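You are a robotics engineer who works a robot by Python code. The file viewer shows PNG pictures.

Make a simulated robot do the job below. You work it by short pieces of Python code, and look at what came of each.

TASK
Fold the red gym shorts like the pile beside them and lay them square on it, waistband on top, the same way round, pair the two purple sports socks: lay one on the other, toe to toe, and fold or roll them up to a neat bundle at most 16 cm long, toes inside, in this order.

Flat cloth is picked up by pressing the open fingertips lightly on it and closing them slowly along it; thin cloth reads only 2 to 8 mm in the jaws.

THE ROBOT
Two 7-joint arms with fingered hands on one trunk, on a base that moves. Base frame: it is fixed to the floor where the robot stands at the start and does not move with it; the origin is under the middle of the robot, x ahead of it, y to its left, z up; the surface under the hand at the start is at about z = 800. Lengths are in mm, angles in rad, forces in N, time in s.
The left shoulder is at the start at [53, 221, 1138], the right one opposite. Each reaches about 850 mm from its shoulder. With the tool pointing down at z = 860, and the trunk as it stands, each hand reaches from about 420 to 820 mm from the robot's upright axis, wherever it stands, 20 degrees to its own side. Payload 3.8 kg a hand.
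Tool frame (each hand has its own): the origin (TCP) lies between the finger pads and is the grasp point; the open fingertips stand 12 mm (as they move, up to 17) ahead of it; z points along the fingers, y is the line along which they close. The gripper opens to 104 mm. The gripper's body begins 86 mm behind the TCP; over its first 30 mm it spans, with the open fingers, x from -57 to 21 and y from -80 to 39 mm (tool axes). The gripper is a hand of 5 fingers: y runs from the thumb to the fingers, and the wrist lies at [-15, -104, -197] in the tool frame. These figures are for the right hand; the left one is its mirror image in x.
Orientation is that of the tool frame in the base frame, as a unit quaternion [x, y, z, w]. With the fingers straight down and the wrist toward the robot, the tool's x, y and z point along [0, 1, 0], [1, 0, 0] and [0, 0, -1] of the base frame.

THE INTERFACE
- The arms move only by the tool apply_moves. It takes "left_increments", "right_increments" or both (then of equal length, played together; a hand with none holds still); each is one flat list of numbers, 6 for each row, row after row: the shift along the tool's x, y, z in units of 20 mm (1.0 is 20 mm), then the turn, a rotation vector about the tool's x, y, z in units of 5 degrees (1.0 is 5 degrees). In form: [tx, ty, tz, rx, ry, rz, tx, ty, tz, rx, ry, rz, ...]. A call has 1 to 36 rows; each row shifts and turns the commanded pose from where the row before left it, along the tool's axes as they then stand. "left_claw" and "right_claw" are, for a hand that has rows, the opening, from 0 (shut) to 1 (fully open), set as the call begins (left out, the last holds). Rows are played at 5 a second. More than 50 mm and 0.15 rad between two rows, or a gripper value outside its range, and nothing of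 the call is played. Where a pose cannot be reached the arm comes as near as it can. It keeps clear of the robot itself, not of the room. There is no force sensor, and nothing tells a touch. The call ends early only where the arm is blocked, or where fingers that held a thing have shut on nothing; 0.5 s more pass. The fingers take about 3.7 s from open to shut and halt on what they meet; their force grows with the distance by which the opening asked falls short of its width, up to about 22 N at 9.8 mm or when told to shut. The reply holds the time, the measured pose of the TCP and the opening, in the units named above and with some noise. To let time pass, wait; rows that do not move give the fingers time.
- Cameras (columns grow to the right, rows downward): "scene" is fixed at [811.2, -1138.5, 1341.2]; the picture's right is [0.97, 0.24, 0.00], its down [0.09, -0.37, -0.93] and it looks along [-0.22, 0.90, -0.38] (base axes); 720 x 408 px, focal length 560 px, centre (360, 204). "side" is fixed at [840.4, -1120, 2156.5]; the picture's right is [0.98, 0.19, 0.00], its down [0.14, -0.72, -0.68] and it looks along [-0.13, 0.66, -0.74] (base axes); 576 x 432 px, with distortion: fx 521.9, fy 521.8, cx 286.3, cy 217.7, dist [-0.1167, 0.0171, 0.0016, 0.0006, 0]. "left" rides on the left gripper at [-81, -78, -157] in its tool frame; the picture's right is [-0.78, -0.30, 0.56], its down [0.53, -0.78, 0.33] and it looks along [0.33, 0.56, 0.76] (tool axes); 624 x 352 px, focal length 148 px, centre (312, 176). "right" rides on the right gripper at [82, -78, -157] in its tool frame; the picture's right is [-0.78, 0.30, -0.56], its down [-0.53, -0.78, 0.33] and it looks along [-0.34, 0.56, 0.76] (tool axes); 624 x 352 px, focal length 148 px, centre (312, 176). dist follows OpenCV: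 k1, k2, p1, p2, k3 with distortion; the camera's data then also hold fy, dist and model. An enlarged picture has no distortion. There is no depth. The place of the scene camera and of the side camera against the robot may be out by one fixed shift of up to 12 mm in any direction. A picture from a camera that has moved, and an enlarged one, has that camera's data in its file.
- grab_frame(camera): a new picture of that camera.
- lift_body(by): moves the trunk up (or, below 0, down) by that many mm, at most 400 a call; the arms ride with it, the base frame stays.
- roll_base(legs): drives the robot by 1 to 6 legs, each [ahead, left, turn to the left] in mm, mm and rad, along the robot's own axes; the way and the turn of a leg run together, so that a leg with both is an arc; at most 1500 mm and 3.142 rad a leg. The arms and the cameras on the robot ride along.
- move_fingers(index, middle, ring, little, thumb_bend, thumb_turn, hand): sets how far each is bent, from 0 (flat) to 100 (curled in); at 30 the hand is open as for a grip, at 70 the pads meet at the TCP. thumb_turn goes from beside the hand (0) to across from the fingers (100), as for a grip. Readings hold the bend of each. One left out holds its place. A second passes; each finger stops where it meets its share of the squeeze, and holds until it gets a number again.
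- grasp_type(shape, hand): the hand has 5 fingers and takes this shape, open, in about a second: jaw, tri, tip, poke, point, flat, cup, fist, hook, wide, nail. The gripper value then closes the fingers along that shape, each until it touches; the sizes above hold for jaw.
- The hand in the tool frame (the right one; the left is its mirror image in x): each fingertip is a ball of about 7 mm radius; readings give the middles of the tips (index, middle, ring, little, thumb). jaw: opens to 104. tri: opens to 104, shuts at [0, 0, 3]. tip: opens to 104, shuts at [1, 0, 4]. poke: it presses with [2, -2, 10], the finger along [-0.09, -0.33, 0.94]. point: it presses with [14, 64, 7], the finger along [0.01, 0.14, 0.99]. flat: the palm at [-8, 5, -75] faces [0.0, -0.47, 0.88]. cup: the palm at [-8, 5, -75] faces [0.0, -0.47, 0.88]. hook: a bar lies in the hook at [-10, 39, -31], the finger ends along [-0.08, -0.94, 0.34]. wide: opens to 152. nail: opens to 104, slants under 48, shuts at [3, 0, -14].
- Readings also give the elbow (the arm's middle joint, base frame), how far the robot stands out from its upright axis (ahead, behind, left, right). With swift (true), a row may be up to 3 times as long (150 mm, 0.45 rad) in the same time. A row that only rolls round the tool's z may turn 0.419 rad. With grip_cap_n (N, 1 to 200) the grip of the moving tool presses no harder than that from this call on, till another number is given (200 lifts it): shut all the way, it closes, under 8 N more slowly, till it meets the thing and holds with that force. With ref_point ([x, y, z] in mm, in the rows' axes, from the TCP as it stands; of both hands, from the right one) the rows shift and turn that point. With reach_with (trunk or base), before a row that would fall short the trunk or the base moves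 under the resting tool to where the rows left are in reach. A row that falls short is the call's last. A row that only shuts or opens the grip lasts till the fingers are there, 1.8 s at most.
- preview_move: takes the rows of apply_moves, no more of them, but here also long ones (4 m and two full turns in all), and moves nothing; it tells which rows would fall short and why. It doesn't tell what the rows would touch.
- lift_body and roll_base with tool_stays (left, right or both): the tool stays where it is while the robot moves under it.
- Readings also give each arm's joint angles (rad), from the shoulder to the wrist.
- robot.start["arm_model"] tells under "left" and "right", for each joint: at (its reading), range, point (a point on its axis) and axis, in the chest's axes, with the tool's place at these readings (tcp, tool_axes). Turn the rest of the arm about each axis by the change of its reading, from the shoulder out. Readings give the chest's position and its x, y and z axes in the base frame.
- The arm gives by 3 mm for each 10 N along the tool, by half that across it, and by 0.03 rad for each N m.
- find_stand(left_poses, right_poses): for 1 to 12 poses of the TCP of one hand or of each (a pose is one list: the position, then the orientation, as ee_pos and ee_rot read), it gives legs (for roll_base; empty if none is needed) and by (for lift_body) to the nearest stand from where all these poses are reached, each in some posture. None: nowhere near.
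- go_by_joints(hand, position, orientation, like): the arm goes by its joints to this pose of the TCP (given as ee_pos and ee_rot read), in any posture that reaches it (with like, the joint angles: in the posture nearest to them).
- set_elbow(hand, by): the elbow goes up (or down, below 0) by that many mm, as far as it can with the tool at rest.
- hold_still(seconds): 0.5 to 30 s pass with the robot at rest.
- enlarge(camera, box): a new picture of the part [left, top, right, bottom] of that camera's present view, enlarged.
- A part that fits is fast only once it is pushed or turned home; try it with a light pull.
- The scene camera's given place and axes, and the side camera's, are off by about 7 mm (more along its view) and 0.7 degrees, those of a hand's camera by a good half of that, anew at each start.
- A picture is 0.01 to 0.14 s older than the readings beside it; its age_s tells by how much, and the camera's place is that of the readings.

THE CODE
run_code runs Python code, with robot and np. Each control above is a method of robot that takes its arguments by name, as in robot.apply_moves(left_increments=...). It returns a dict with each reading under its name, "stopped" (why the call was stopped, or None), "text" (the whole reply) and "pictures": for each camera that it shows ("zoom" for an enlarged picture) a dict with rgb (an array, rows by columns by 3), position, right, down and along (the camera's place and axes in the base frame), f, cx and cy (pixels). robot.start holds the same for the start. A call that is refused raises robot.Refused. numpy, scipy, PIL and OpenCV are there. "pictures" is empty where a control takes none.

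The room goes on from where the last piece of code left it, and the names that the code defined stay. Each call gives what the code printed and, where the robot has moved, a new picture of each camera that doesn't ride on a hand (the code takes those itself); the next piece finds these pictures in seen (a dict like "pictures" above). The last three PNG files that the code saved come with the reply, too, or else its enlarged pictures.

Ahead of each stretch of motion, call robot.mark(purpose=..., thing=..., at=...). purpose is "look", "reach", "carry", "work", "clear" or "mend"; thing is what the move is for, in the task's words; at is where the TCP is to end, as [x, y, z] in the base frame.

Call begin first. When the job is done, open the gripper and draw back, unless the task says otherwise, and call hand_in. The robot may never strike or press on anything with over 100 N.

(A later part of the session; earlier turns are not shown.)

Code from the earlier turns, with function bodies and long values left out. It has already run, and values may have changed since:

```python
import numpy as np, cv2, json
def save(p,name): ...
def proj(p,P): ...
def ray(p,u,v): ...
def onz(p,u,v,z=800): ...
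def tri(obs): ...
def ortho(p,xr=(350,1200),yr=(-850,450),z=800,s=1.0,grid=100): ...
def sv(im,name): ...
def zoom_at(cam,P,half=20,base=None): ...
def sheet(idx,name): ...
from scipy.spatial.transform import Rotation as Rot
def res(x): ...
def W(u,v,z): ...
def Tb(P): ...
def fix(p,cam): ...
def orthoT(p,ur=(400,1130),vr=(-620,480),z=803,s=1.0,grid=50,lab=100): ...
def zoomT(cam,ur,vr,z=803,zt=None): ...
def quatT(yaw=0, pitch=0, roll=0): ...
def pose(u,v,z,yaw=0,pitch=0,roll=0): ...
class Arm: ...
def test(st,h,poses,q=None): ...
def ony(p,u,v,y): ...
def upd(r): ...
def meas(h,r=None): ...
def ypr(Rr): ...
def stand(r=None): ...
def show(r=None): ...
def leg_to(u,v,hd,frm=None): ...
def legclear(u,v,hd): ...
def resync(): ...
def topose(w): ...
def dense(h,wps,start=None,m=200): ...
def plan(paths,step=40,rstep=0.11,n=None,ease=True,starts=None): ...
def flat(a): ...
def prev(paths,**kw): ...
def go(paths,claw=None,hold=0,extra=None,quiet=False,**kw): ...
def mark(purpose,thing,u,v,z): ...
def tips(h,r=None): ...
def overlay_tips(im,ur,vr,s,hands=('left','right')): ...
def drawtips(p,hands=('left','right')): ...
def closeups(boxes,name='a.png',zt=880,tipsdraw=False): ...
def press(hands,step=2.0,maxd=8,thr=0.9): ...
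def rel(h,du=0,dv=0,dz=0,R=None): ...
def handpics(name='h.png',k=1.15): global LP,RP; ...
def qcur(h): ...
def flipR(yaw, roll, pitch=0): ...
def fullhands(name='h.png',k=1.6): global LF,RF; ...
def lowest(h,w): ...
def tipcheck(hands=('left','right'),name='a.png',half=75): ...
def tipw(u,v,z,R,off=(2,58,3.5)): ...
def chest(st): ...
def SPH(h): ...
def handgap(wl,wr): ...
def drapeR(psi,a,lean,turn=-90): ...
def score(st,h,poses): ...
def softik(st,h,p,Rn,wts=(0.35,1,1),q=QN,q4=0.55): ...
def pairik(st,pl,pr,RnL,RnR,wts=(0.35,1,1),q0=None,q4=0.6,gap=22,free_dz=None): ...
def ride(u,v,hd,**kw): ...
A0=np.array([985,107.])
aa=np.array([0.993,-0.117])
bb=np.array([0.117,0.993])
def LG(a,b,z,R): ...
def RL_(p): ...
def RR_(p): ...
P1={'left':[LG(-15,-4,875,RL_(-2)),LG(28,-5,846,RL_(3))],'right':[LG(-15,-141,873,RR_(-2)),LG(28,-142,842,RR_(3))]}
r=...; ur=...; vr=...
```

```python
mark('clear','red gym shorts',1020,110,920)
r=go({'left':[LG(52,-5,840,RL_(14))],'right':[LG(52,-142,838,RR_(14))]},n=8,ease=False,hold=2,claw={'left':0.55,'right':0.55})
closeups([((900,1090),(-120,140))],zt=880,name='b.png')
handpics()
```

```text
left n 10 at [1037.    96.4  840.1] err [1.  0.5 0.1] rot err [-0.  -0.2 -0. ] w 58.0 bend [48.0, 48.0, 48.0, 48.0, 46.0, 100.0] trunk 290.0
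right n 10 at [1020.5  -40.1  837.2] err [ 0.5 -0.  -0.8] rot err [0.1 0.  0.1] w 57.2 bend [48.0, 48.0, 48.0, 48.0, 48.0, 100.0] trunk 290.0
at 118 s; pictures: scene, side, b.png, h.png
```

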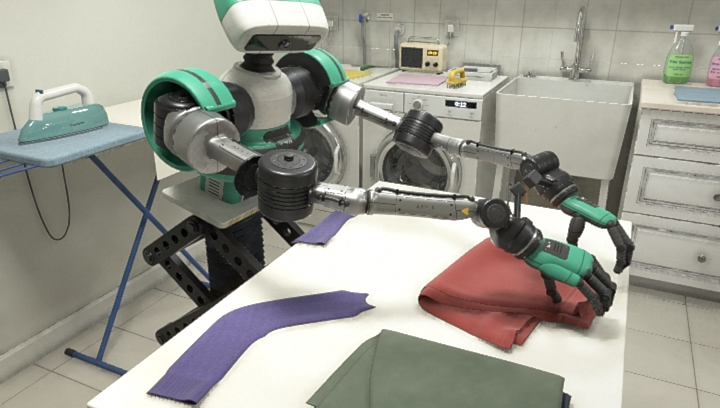

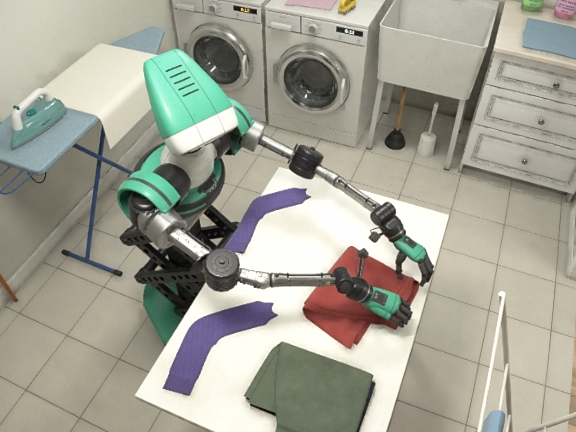

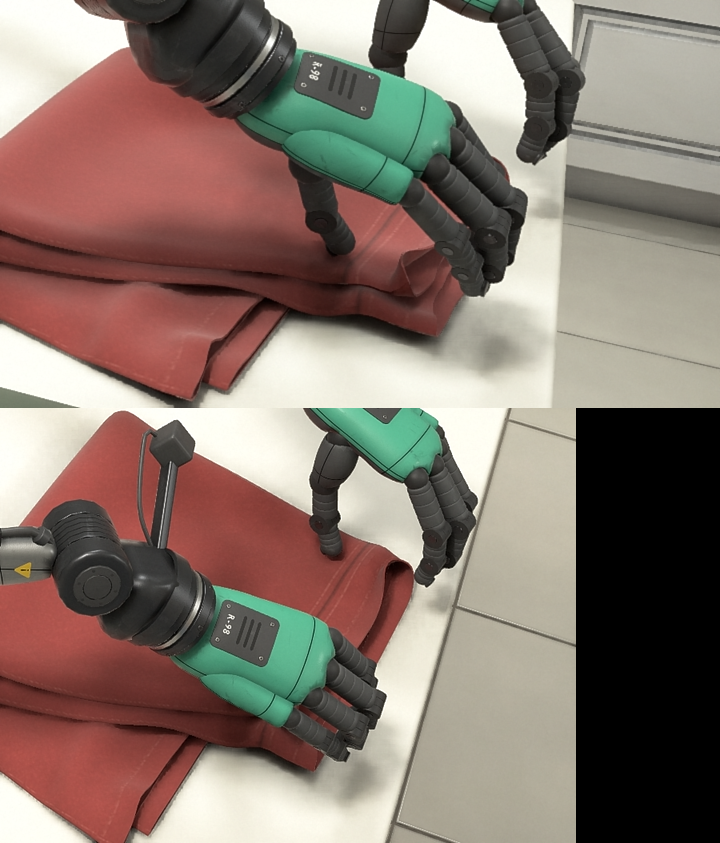

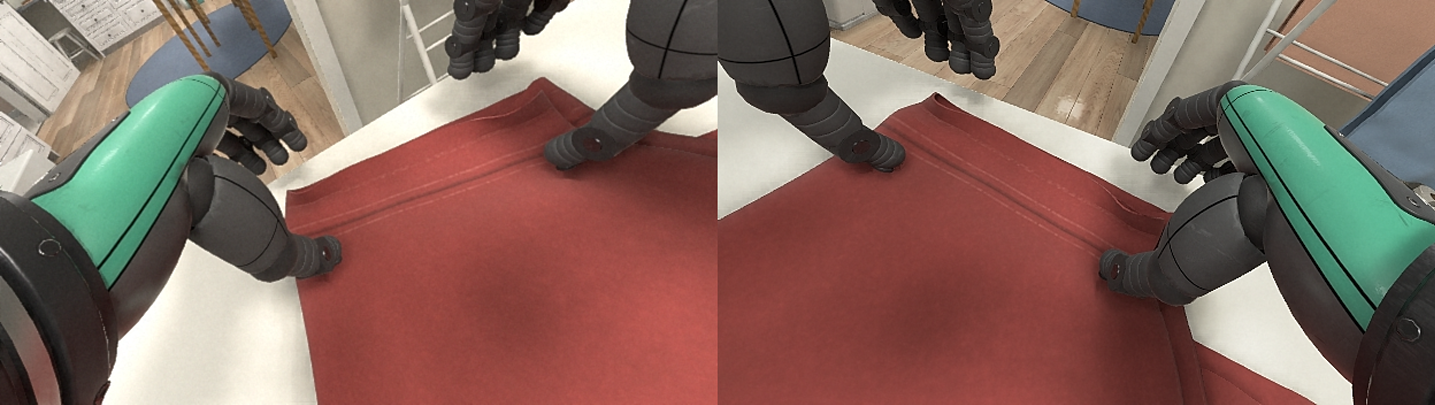

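```python
TO=(0,-36,3.5)
def LGt(a,b,z,R): p=A0+a*aa+b*bb; return tipw(p[0],p[1],z,R,TO)
P1={'left':[LGt(42,-3,826,RL_(25)),LGt(72,-3,827,RL_(35)),LGt(72,-3,870,RL_(36))],'right':[LGt(42,-142,820,RR_(25)),LGt(72,-142,821,RR_(35)),LGt(72,-142,866,RR_(36))]}
r=prev(P1,step=14,rstep=0.08)
if 'every row is in reach' in r['text']:
    mark('work','red gym shorts',1085,92,845)
    r=go(P1,step=14,rstep=0.08)
    mark('reach','red gym shorts',780,120,940)
    P2={'left':[(930,135,950,flipR(-5,-8,20)),(770,150,960,flipR(10,0,12))],'right':[(900,-80,950,flipR(8,8,20)),(720,-130,960,flipR(20,0,12))]}
    r=go(P2); show()
    closeups([((720,1080),(-200,160))],zt=850)
    ur,vr=(700,1110),(-230,180)
    sv(np.hstack([orthoT(zoomT(c,ur,vr),ur,vr,z=820,s=1.15) for c in('side','left','right')]),'o1.png')
    fullhands()
```

```text
10 rows: every row is in reach
left fingertips at the last pose, as now bent (base frame): [[1108.0, -145.0, 914.0], [1115.0, -131.0, 909.0], [1120.0, -114.0, 908.0], [1122.0, -97.0, 915.0], [1054.0, -126.0, 870.0]]
right fingertips at the last pose, as now bent (base frame): [[1064.0, -276.0, 909.0], [1059.0, -292.0, 904.0], [1054.0, -309.0, 903.0], [1045.0, -324.0, 909.0], [1008.0, -258.0, 866.0]]
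left n 10 at [1083.9   96.   894.3] err [0.6 0.1 0.4] rot err [-0.1  0.1 -0.1] w 58.1 bend [48.0, 48.0, 48.0, 48.0, 46.0, 100.0] trunk 290.0
right n 10 at [1065.9  -49.5  889.8] err [-0.3 -0.  -0. ] rot err [0.1 0.3 0.1] w 57.2 bend [48.0, 48.0, 48.0, 48.0, 48.0, 100.0] trunk 290.0
left n 12 at [770.8 150.3 959.9] err [ 0.8  0.3 -0.1] rot err [ 0.1 -0.3  0.2] w 58.2 bend [48.0, 48.0, 48.0, 48.0, 46.0, 100.0] trunk 290.0
right n 12 at [ 719.7 -130.3  959.4] err [-0.3 -0.3 -0.6] rot err [-0.1  0.  -0.1] w 57.1 bend [48.0, 48.0, 48.0, 48.0, 48.0, 100.0] trunk 290.0
t 123.0 stand [230.6  87.2  -4.5] trunk [-166.0, 290.0] chest [272.9, 27.8, 1090.1]
left [770.8 150.3 959.9] ypr [10.2 12.3  0. ] w 58.2 q [ 1.26  0.56 -0.88  2.14  0.4  -1.95  1.17] elb [560. 417. 966.]
right [ 719.7 -130.3  959.4] ypr [19.9 12.  -0.1] w 57.1 q [ 1.86  1.33 -1.48  2.27  1.21 -0.96  0.65] elb [ 358. -423. 1092.]
at 123 s; pictures: scene, side, a.png, o1.png, h.png
```

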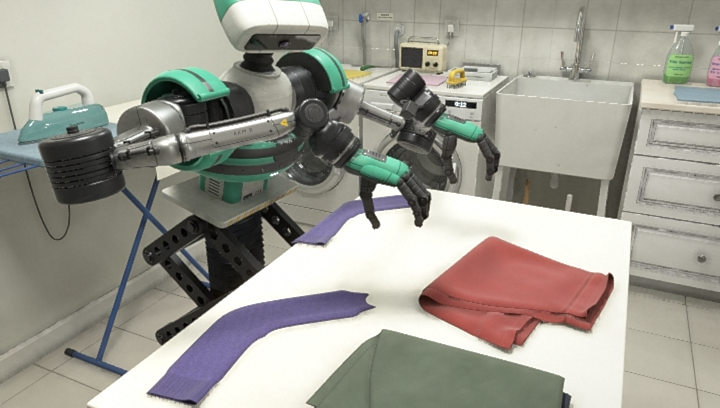

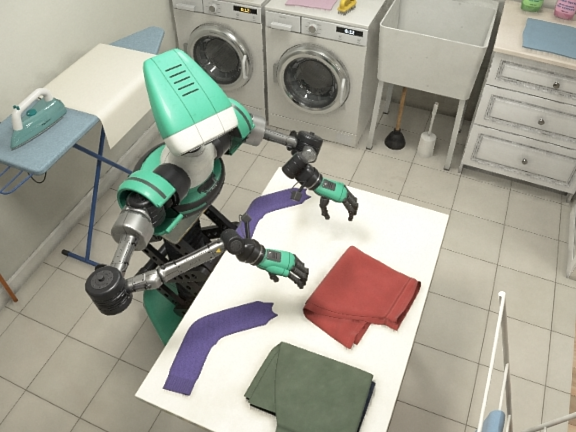

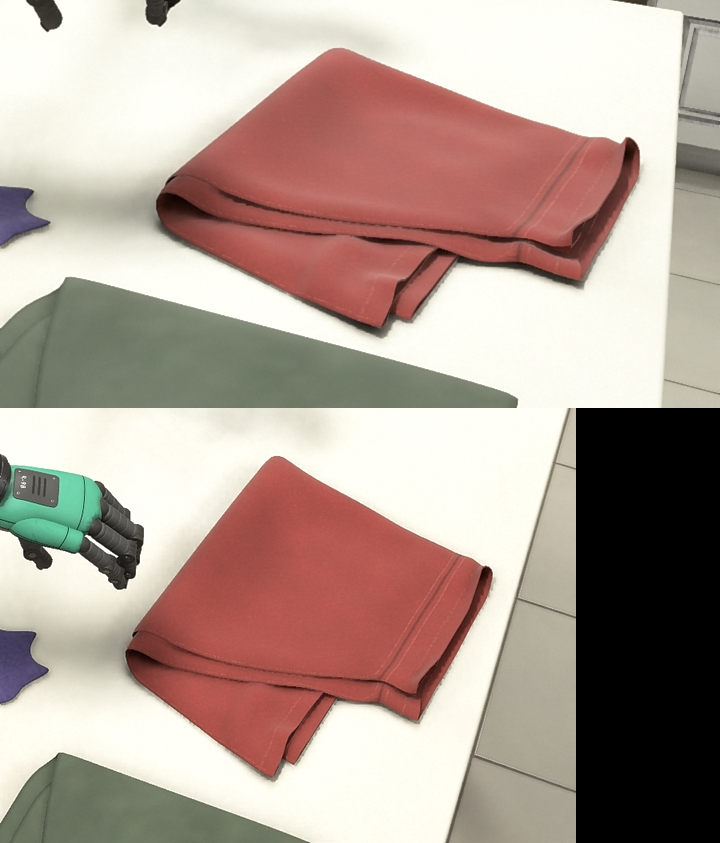

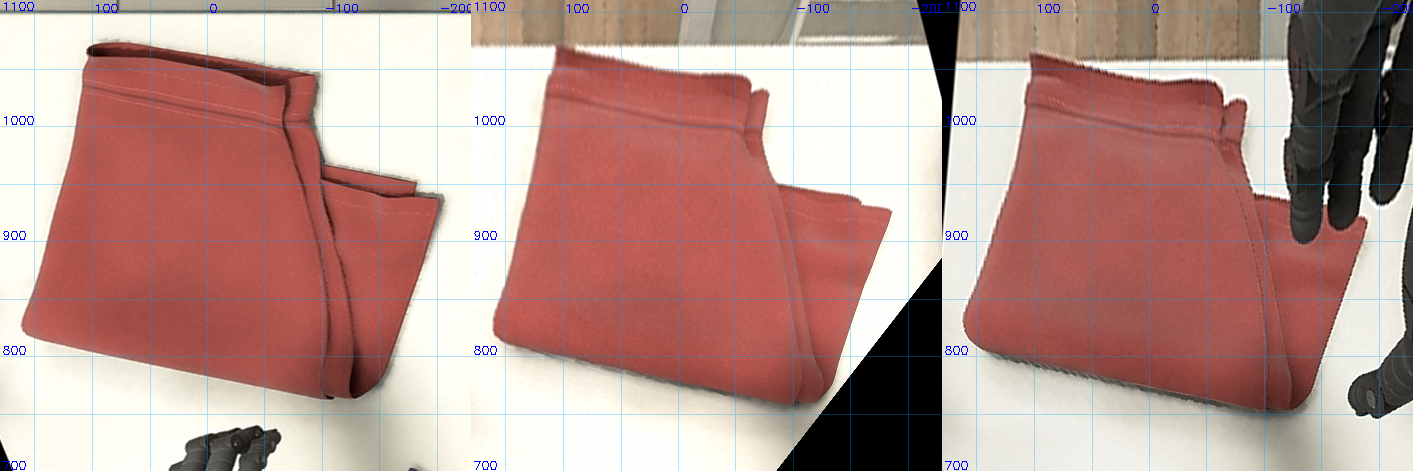

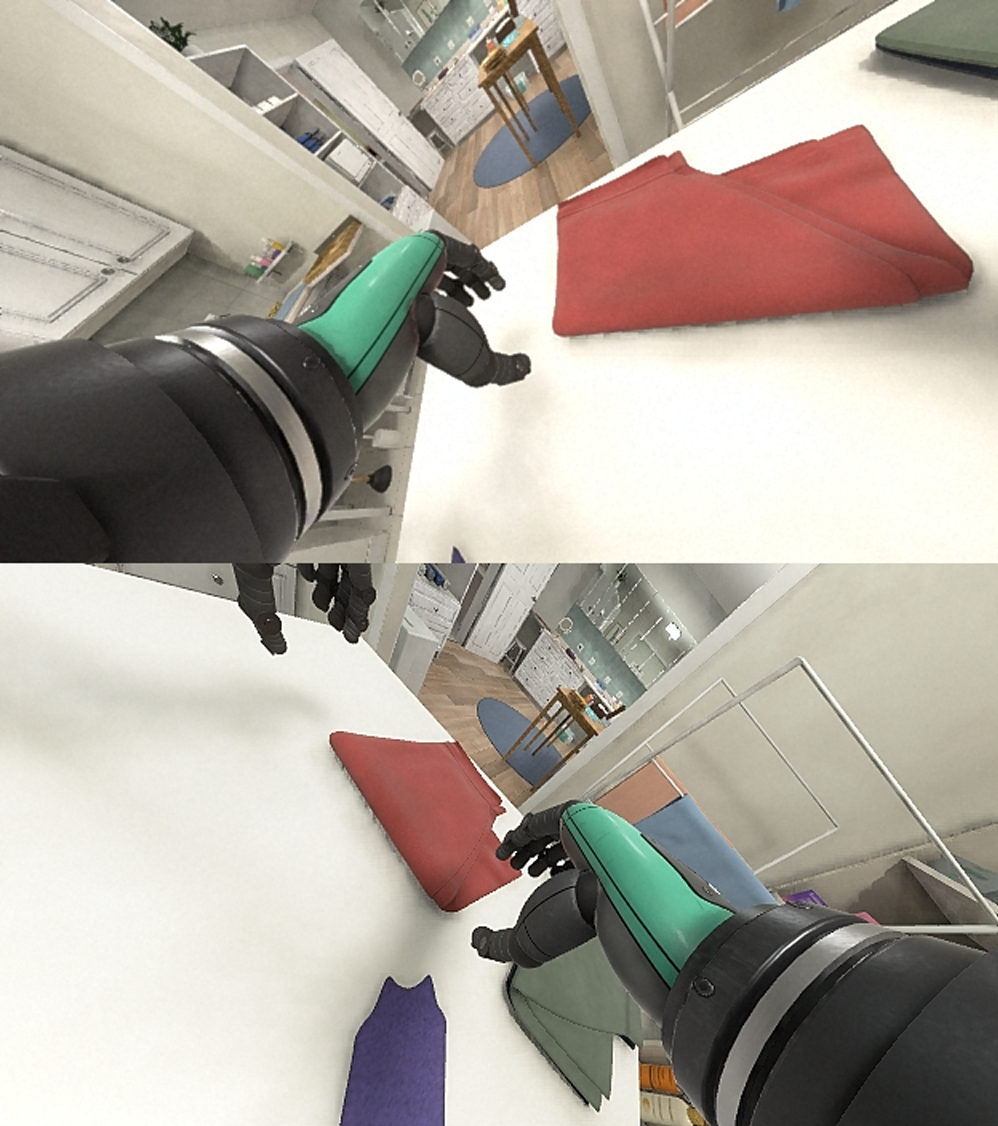

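```python
zs1=zoomT('scene',(730,860),(-160,170),800,860); zs2=zoomT('side',(730,860),(-160,170),800,860); zl1=zoomT('left',(730,860),(-160,170),800,860); zr1=zoomT('right',(730,860),(-160,170),800,860)
ur,vr=(720,900),(-170,190)
sv(np.vstack([np.hstack([orthoT(p,ur,vr,z=z,s=1.3,grid=25,lab=50) for z in(810,825,840)]) for p in(zs1,zs2,zl1,zr1)]),'o1.png')
for pL,pR in[(15,35),(30,35),(45,45),(35,50)]:
  print('psi',pL,pR,'grasp gap',round(handgap((800,90,815,pL,8),(800,-95,815,pR,8))))
  for s3 in[(190,-240,-15),(175,-240,-22),(160,-240,-28)]:
    o=''
    for v,z,dz,fz in[(-515,1065,-50,(-100,50)),(-430,975,-50,(-100,50)),(-300,855,-60,(-100,50))]:
        a=pairik(s3+(dz,),W(988,v,z),W(803,v,z),quatT(pL-90,8),quatT(pR-90,8),free_dz=fz,wts=(0.25,1,1))
        o+=' | L%s R%s e%.0f dz%.0f'%(a['dl'].round().astype(int),a['dr'].round().astype(int),a['e'],a['x'][14]*100)
    print('  ',s3,legclear(*s3)[1],o)
```

```text
psi 15 35 grasp gap 44
   (190, -240, -15) 19  | L[-54 -14  24] R[ 52 -11   1] e0 dz-86 | L[-41 -10  13] R[37 -2  1] e0 dz-86 | L[-41 -12  14] R[39 -2  1] e0 dz-100
   (175, -240, -22) 19  | L[-49 -13  20] R[30 -8  3] e0 dz-72 | L[-41  -9  11] R[37 -5  2] e0 dz-69 | L[-8 -7  6] R[23 -2  1] e0 dz-86
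   (160, -240, -28) 18  | L[-50 -11  17] R[ 29 -14   4] e0 dz-71 | L[-42  -8   9] R[ 37 -10   3] e0 dz-70 | L[-8 -8  7] R[37 -4  2] e0 dz-88
psi 30 35 grasp gap 48
   (190, -240, -15) 19  | L[-59 -11  17] R[46 -8  2] e0 dz-82 | L[-42  -6   6] R[31 -2  1] e0 dz-79 | L[-31  -5   3] R[23 -1  1] e0 dz-100
   (175, -240, -22) 19  | L[-55  -9  12] R[21 -9  3] e1 dz-69 | L[-41  -5   4] R[28 -3  2] e0 dz-63 | L[-6 -3  2] R[21 -2  1] e0 dz-81
   (160, -240, -28) 18  | L[-51  -8   9] R[ 24 -11   4] e0 dz-66 | L[-34  -4   3] R[27 -6  2] e0 dz-62 | L[-5 -4  3] R[39 -4  2] e0 dz-80
psi 45 45 grasp gap 41
   (190, -240, -15) 19  | L[-62  -8   9] R[31 -3  2] e0 dz-80 | L[-31  -2   1] R[1 0 0] e0 dz-77 | L[-4 -1  1] R[ 8 -1  1] e0 dz-85
   (175, -240, -22) 19  | L[-61  -6   5] R[21 -3  2] e0 dz-65 | L[-35  -2   0] R[4 0 0] e0 dz-56 | L[-1  0  0] R[11 -1  1] e0 dz-74
   (160, -240, -28) 18  | L[-57  -4   2] R[10 -4  2] e0 dz-61 | L[-39  -2  -1] R[11 -2  1] e0 dz-48 | L[0 0 0] R[28 -2  1] e0 dz-83
psi 35 50 grasp gap 48
   (190, -240, -15) 19  | L[-60 -10  14] R[44 -6  2] e0 dz-79 | L[-42  -5   3] R[20 -1  1] e0 dz-81 | L[-8 -5  4] R[20 -1  1] e0 dz-84
   (175, -240, -22) 19  | L[-57  -8  10] R[25 -4  1] e0 dz-67 | L[-38  -4   2] R[17 -1  1] e0 dz-61 | L[-3 -1  1] R[11 -1  1] e0 dz-77
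   (160, -240, -28) 18  | L[-57  -6   7] R[ 27 -10   2] e0 dz-65 | L[-37  -3   0] R[19 -3  1] e0 dz-58 | L[-2 -1  1] R[24 -2  1] e0 dz-83
at 123 s; pictures: o1.png
```

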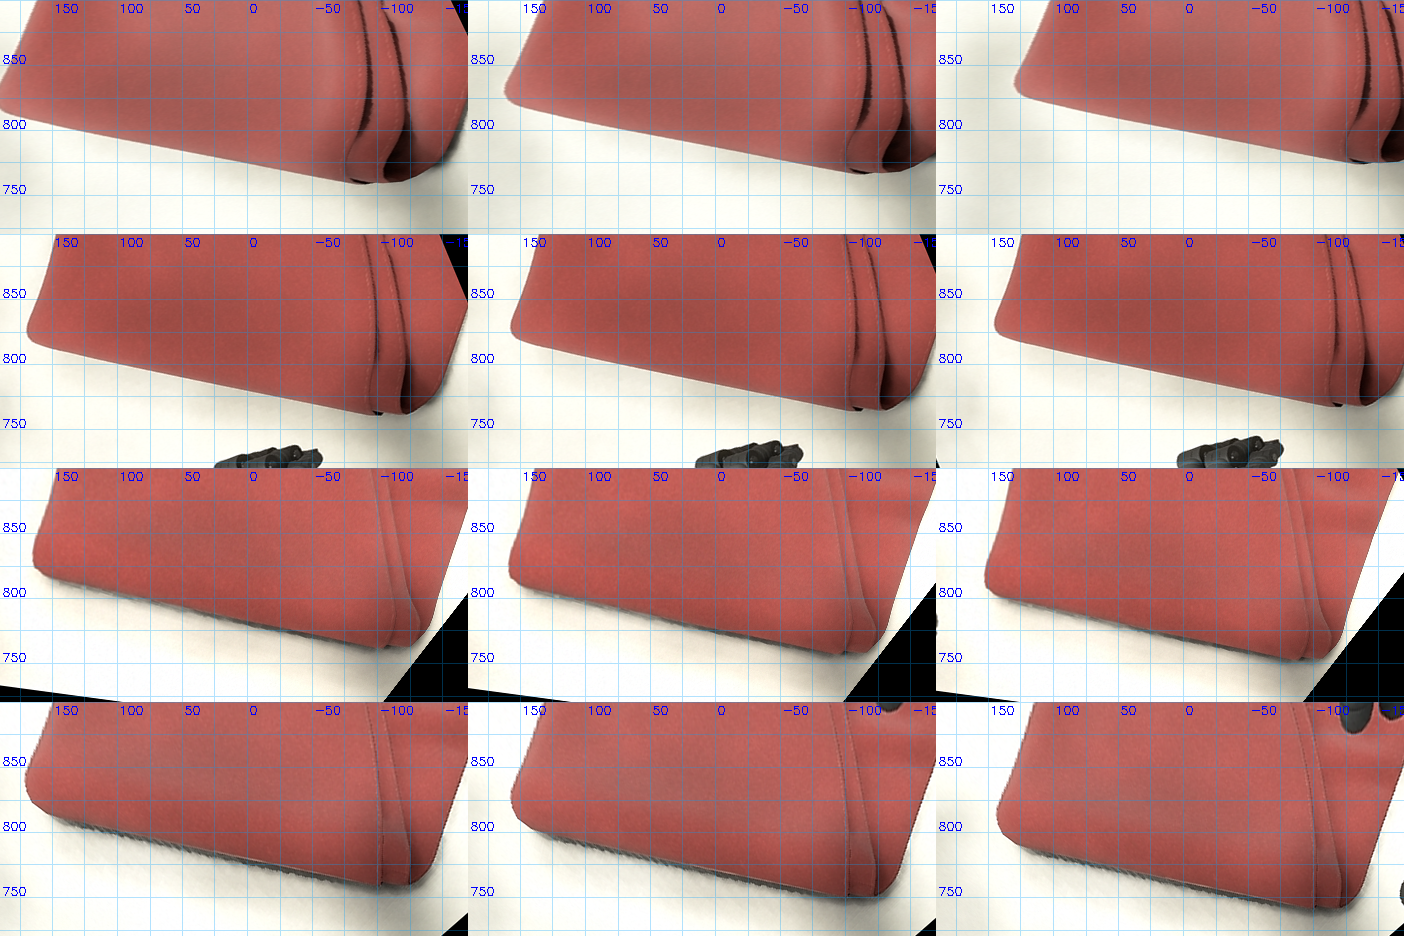

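```python
mark('reach','red gym shorts',826,110,822)
P1={'left':[(815,118,890,19,8),(826,110,850,19,8),(826,110,826,19,8)],'right':[(778,-80,890,24,8),(788,-72,848,24,8),(788,-72,821,24,8)]}
r=prev(P1,step=22)
if 'every row is in reach' in r['text']:
    r=go(P1,step=22)
    press(['left','right'],step=2.0,maxd=10,thr=0.9)
    closeups([((720,900),(-130,-20)),((760,920),(60,170))],zt=850)
    fullhands()
```

```text
10 rows: every row is in reach
left fingertips at the last pose, as now bent (base frame): [[868.0, -66.0, 827.0], [866.0, -49.0, 827.0], [864.0, -32.0, 831.0], [862.0, -18.0, 843.0], [797.0, -69.0, 818.0]]
right fingertips at the last pose, as now bent (base frame): [[790.0, -221.0, 822.0], [793.0, -238.0, 822.0], [797.0, -255.0, 826.0], [801.0, -269.0, 838.0], [721.0, -242.0, 813.0]]
left n 10 at [826.6 109.9 825.8] err [ 0.6 -0.1 -0.2] rot err [ 0.1 -0.  -0. ] w 58.2 bend [48.0, 48.0, 48.0, 48.0, 46.0, 100.0] trunk 290.0
right n 10 at [788.8 -72.2 820.7] err [ 0.8 -0.2 -0.3] rot err [-0.  -0.   0.1] w 57.1 bend [48.0, 48.0, 48.0, 48.0, 48.0, 100.0] trunk 290.0
left z 824.1 give 0.3 rot [ 0.1 -0.  -0. ] w 58.2 [48.0, 48.0, 48.0, 48.0, 46.0, 100.0]
right z 819.2 give 0.5 rot [-0.1 -0.2  0.1] w 57.2 [48.0, 48.0, 48.0, 48.0, 48.0, 100.0]
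left z 822.4 give 0.6 rot [ 0.1 -0.  -0. ] w 58.2 [48.0, 48.0, 48.0, 48.0, 46.0, 100.0]
right z 817.5 give 0.8 rot [-0.1 -0.2  0.1] w 57.2 [48.0, 48.0, 48.0, 48.0, 48.0, 100.0]
left z 819.7 give -0.1 rot [ 0.1 -0.  -0. ] w 56.6 [48.0, 48.0, 48.0, 48.0, 50.0, 100.0]
right z 816.7 give 2.0 rot [-0.2 -0.1  0.1] w 57.5 [48.0, 48.0, 48.0, 48.0, 48.0, 100.0]
left z 820.2 give 2.4 rot [-0.1 -0.1 -0. ] w 57.6 [48.0, 48.0, 48.0, 48.0, 47.0, 100.0]
at 129 s; pictures: scene, side, a.png, h.png
```

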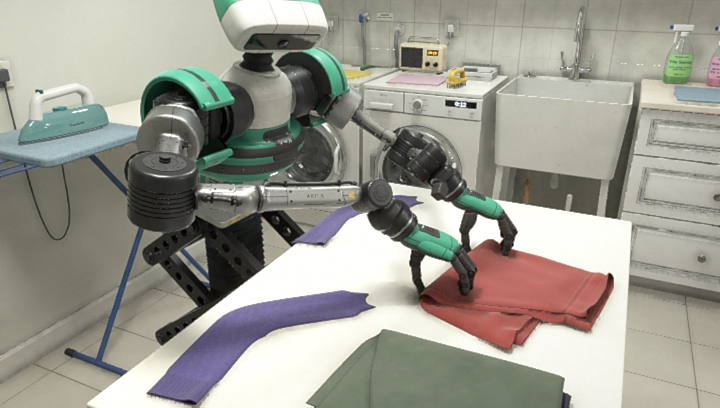

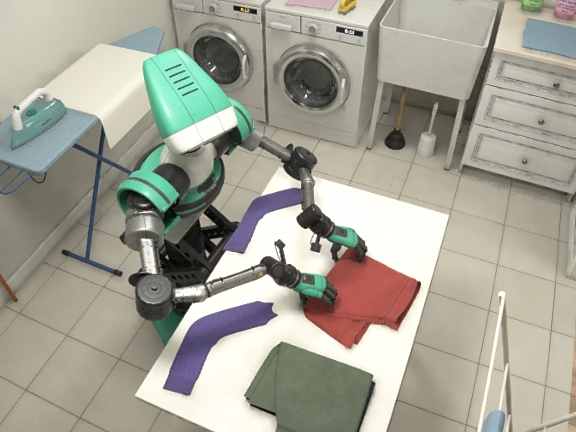

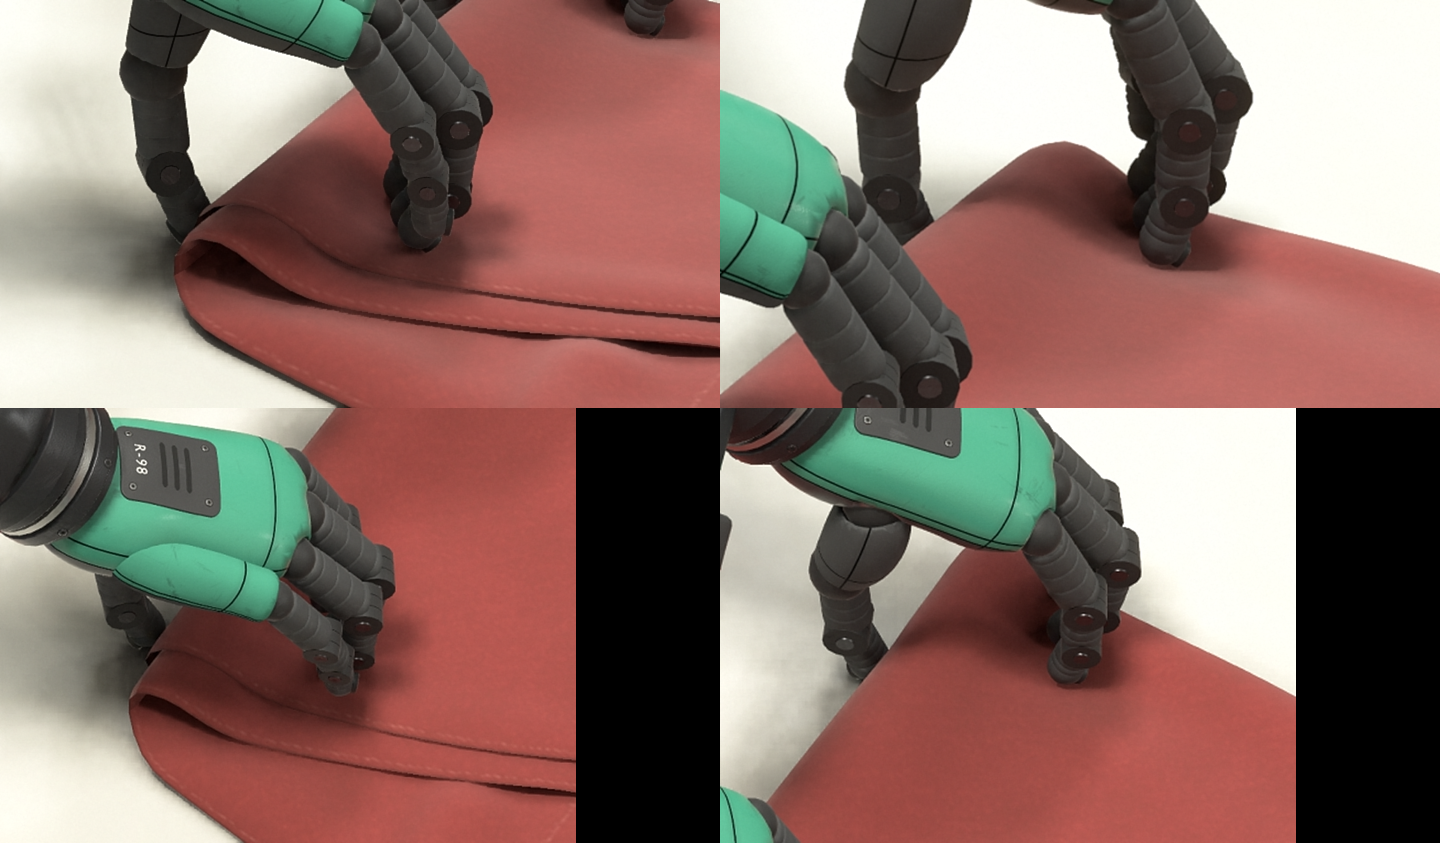

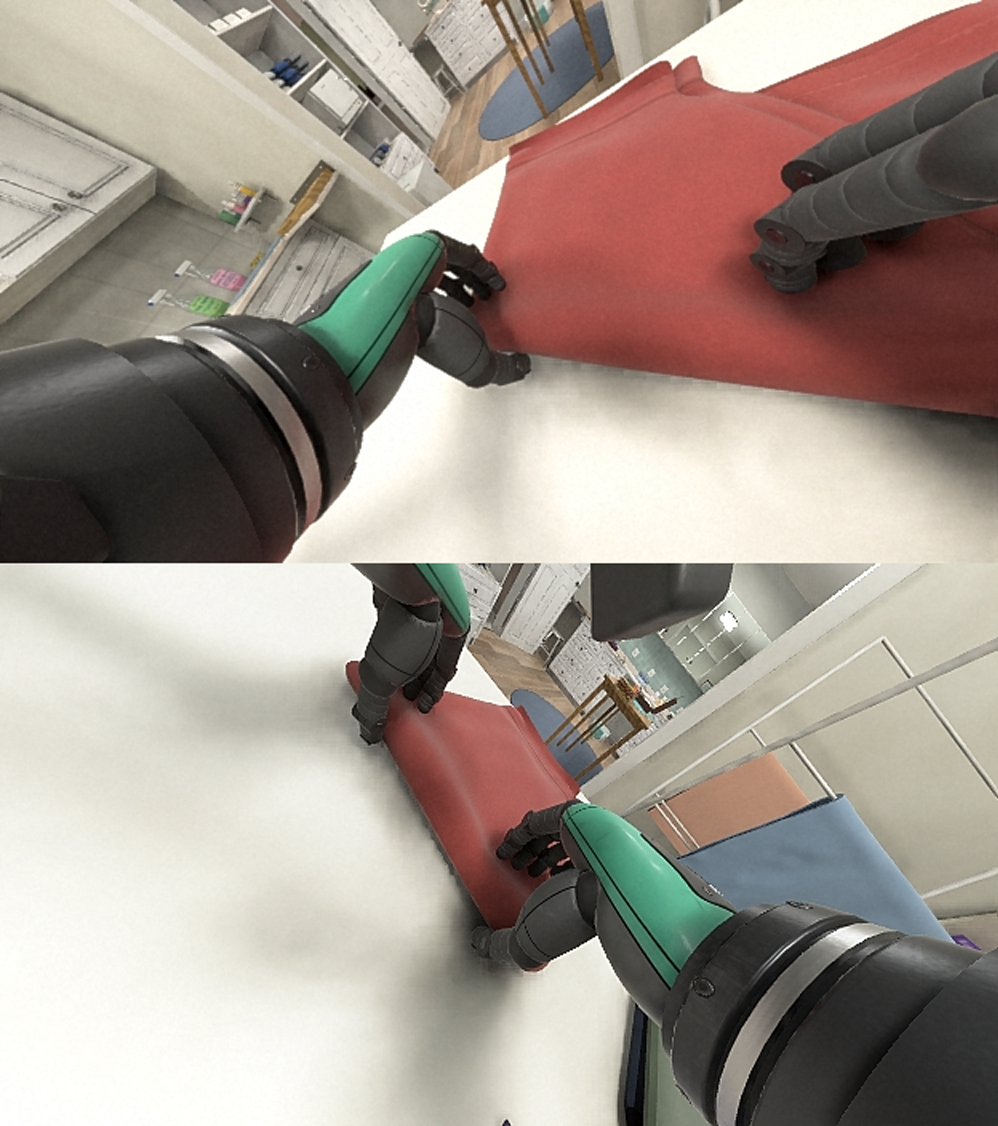

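```python
mark('work','red gym shorts',851,118,821)
r=go({'left':[rel('left',24.5,8.5,2,quatT(19,14))],'right':[rel('right',23.5,10.5,2,quatT(24,14))]},n=10,ease=False,hold=4,claw={'left':0,'right':0})
print(r['left_fingertips'],r['right_fingertips'])
closeups([((740,920),(-130,-20)),((780,940),(60,170))],zt=860)
fullhands()
```

```text
left n 14 at [851.  116.9 821.4] err [ 0.5 -1.6  1.4] rot err [-0.3 -0.1 -0.3] w 0.0 bend [71.0, 71.0, 71.0, 72.0, 62.0, 100.0] trunk 290.0
right n 14 at [812.  -60.3 819.7] err [0.5 1.2 2.7] rot err [ 0.2 -0.4  0.4] w 0.0 bend [69.0, 71.0, 71.0, 72.0, 65.0, 100.0] trunk 290.0
[[-6.8, 0.9, 3.9], [9.8, 2.1, 4.4], [27.8, 1.8, 0.7], [41.6, 1.7, -12.4], [0.7, -16.7, 3.0]] [[7.6, 4.2, 4.8], [-10.6, 3.7, 3.8], [-28.0, 2.1, 0.9], [-42.8, 1.7, -12.5], [1.5, -15.6, 2.9]]
at 132 s; pictures: scene, side, a.png, h.png
```

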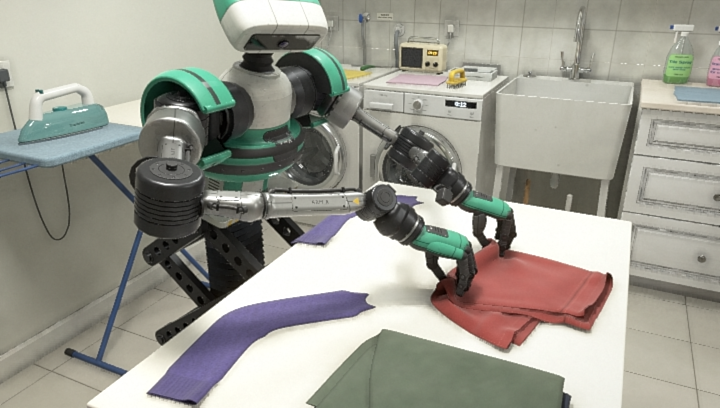

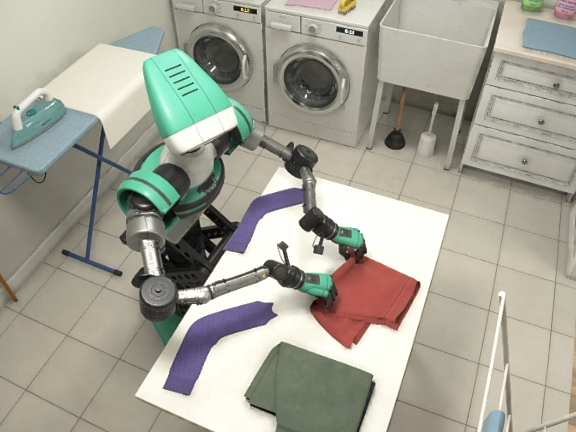

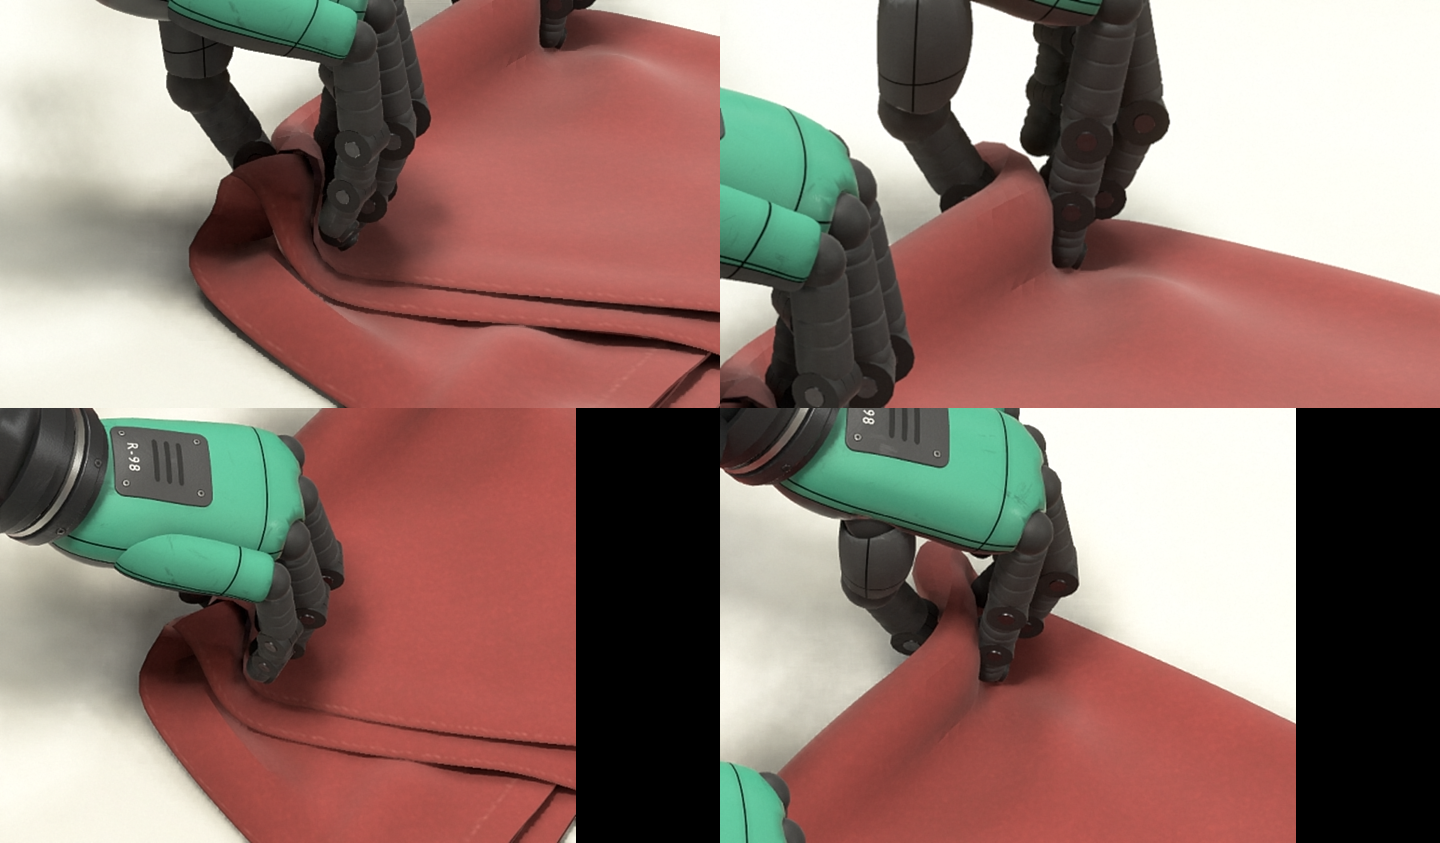

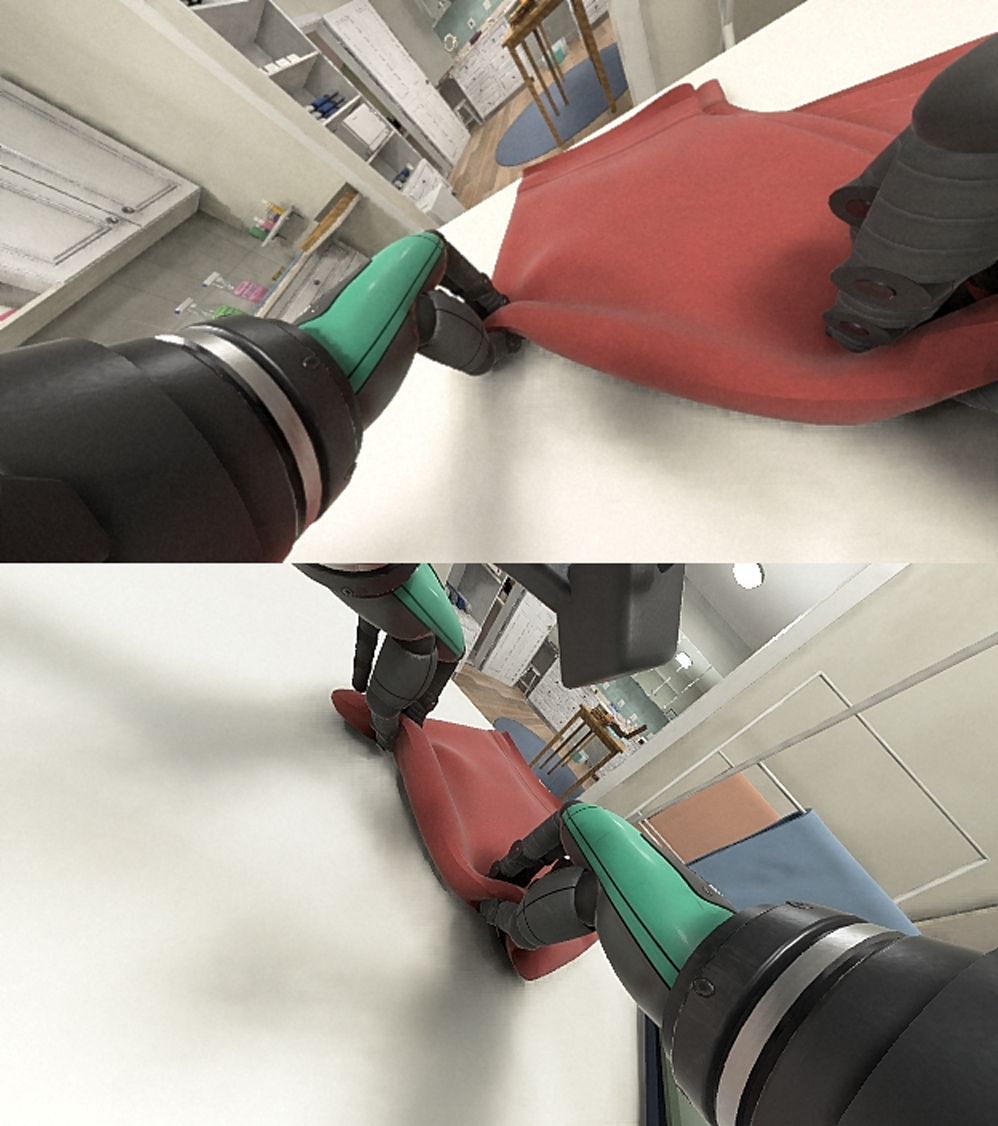

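```python
mark('carry','red gym shorts',880,110,1115)
P1={'left':[(865,114,900,19,16),(885,110,1010,17,24),(880,108,1115,12,32)],'right':[(826,-63,898,24,16),(846,-68,1008,22,24),(841,-71,1111,20,28)]}
r=prev(P1,step=26)
if 'every row is in reach' in r['text']:
    r=go(P1,step=26,hold=2); show(); print(r['left_fingertips'],r['right_fingertips'])
    closeups([((760,960),(-200,170))],zt=1170)
    fullhands()
```

```text
14 rows: every row is in reach
left fingertips at the last pose, as now bent (base frame): [[887.0, -84.0, 1112.0], [888.0, -68.0, 1112.0], [885.0, -50.0, 1114.0], [879.0, -36.0, 1126.0], [871.0, -78.0, 1103.0]]
right fingertips at the last pose, as now bent (base frame): [[814.0, -236.0, 1108.0], [816.0, -255.0, 1109.0], [815.0, -272.0, 1111.0], [810.0, -288.0, 1122.0], [797.0, -244.0, 1101.0]]
left n 16 at [ 881.4  107.9 1114. ] err [ 1.4 -0.1 -1. ] rot err [-0.2  0.1  0.1] w 0.0 bend [70.0, 71.0, 71.0, 72.0, 63.0, 100.0] trunk 290.0
right n 16 at [ 842.   -70.6 1110.4] err [ 1.   0.4 -0.6] rot err [0.  0.  0.2] w 0.0 bend [68.0, 71.0, 71.0, 72.0, 66.0, 100.0] trunk 290.0
t 135.4 stand [230.6  87.2  -4.5] trunk [-166.0, 290.0] chest [272.9, 27.9, 1090.5]
left [ 881.4  107.9 1114. ] ypr [12.2 31.8 -0.2] w 0.0 q [ 1.62  0.32 -0.95  1.7   0.2  -1.78  1.03] elb [ 605.  347. 1051.]
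right [ 842.   -70.6 1110.4] ypr [20.2 28.   0.1] w 0.0 q [ 2.    0.94 -1.38  1.86  1.18 -0.91  0.66] elb [ 455. -371. 1129.]
[[-7.1, 2.1, 4.1], [9.4, 1.8, 4.2], [27.8, 1.8, 0.7], [41.6, 1.7, -12.4], [-1.0, -15.6, 3.5]] [[7.0, 4.0, 5.0], [-9.4, 2.9, 4.7], [-27.4, 0.9, 0.7], [-42.8, 1.7, -12.5], [1.9, -14.5, 3.0]]
at 137 s; pictures: scene, side, a.png, h.png
```

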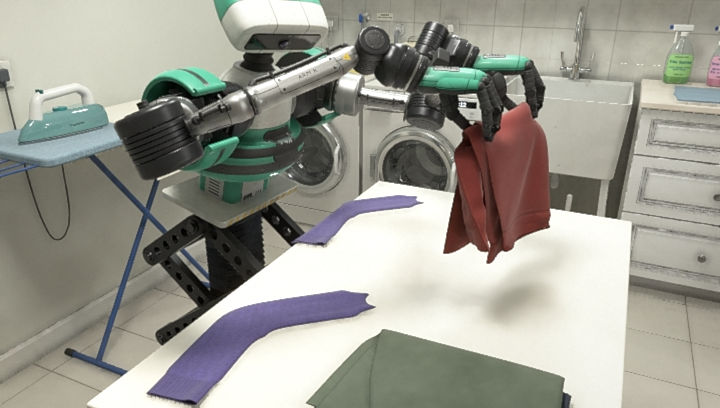

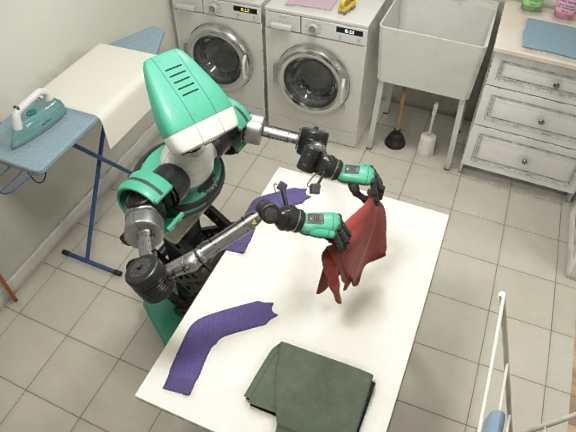

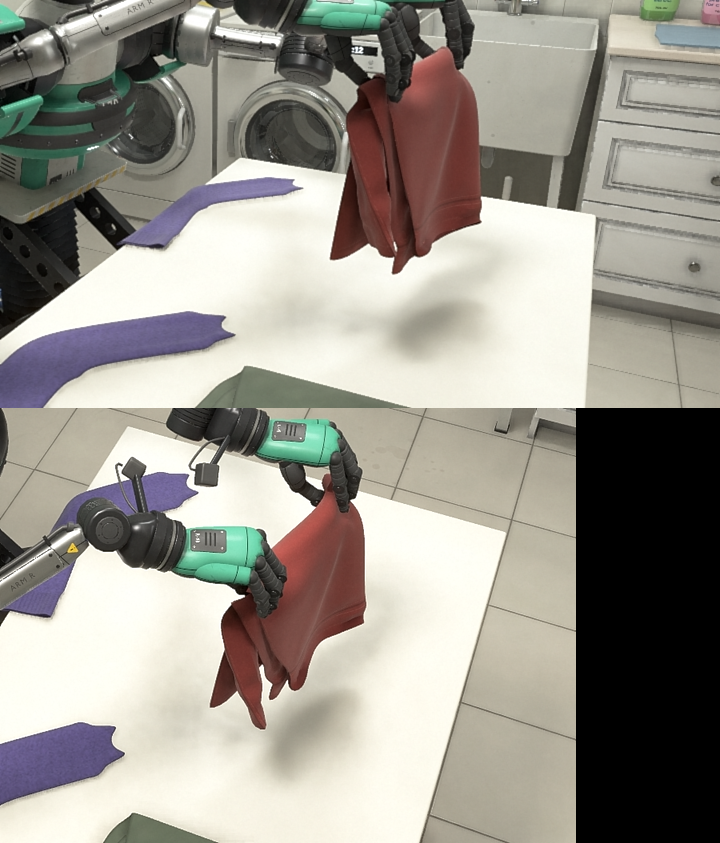

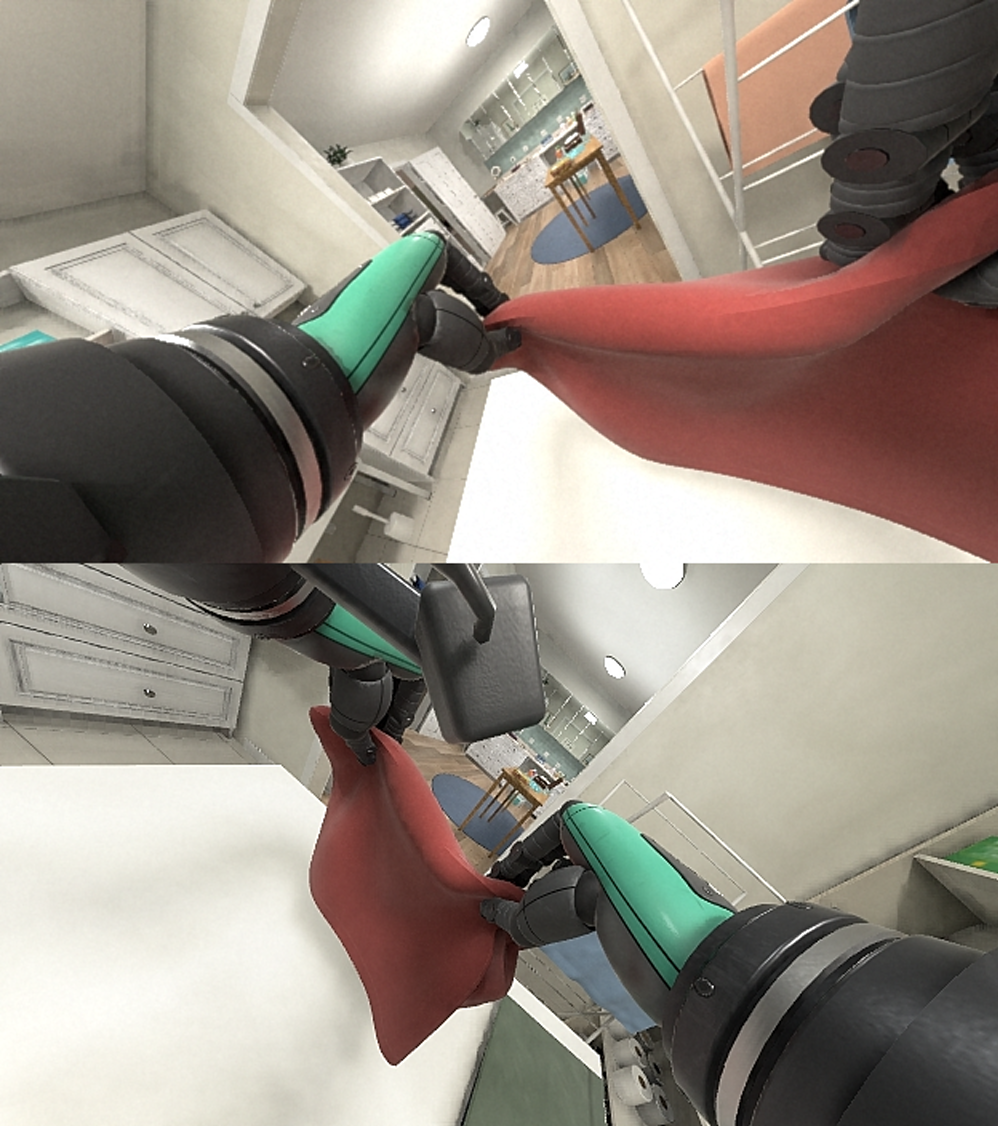

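```python
za=zoomT('scene',(760,960),(-200,170),800,1170); zb=zoomT('side',(760,960),(-200,170),800,1170)
for n,(a,b) in dict(outer_leg=((332,259),(211,299)),inner_leg=((385,257),(262,320)),waist_in=((395,273),(273,290)),waist_out=((420,255),(296,281)),waist_c=((481,222),(364,214))).items():
    X,e=tri([(za,*a),(zb,*b)]); print(n,Tb(X).round(),np.round(e,1))
X,e=tri([(fix(RF,'right'),392/1.6,(1064-563)/1.6),(za,332,259),(zb,211,299)]); print(Tb(X).round(),np.round(e,1))
X,e=tri([(fix(RF,'right'),311/1.6,(885-563)/1.6),(fix(LF,'left'),645/1.6,458/1.6)]); print('leg inner corner?',Tb(X).round(),np.round(e,1))
z1=zoomT('scene',(780,930),(-150,130),860,1140); z2=zoomT('side',(780,930),(-150,130),860,1140)
sv(np.vstack([cv2.resize(z1['rgb'],(1152,653),interpolation=cv2.INTER_CUBIC),cv2.resize(z2['rgb'],(1152,870),interpolation=cv2.INTER_CUBIC)]),'a.png')
```

```text
outer_leg [ 801. -119.  909.] [0.2 0.2]
inner_leg [ 873. -144.  938.] [3.7 3.7]
waist_in [865. -50. 871.] [0.4 0.4]
waist_out [892. -44. 900.] [0.6 0.6]
waist_c [945. 103. 895.] [0.2 0.2]
[ 799. -116.  905.] [1.7 1.9 1.5]
leg inner corner? [843.  67. 957.] [3.8 3.8]
at 137 s; pictures: a.png
```

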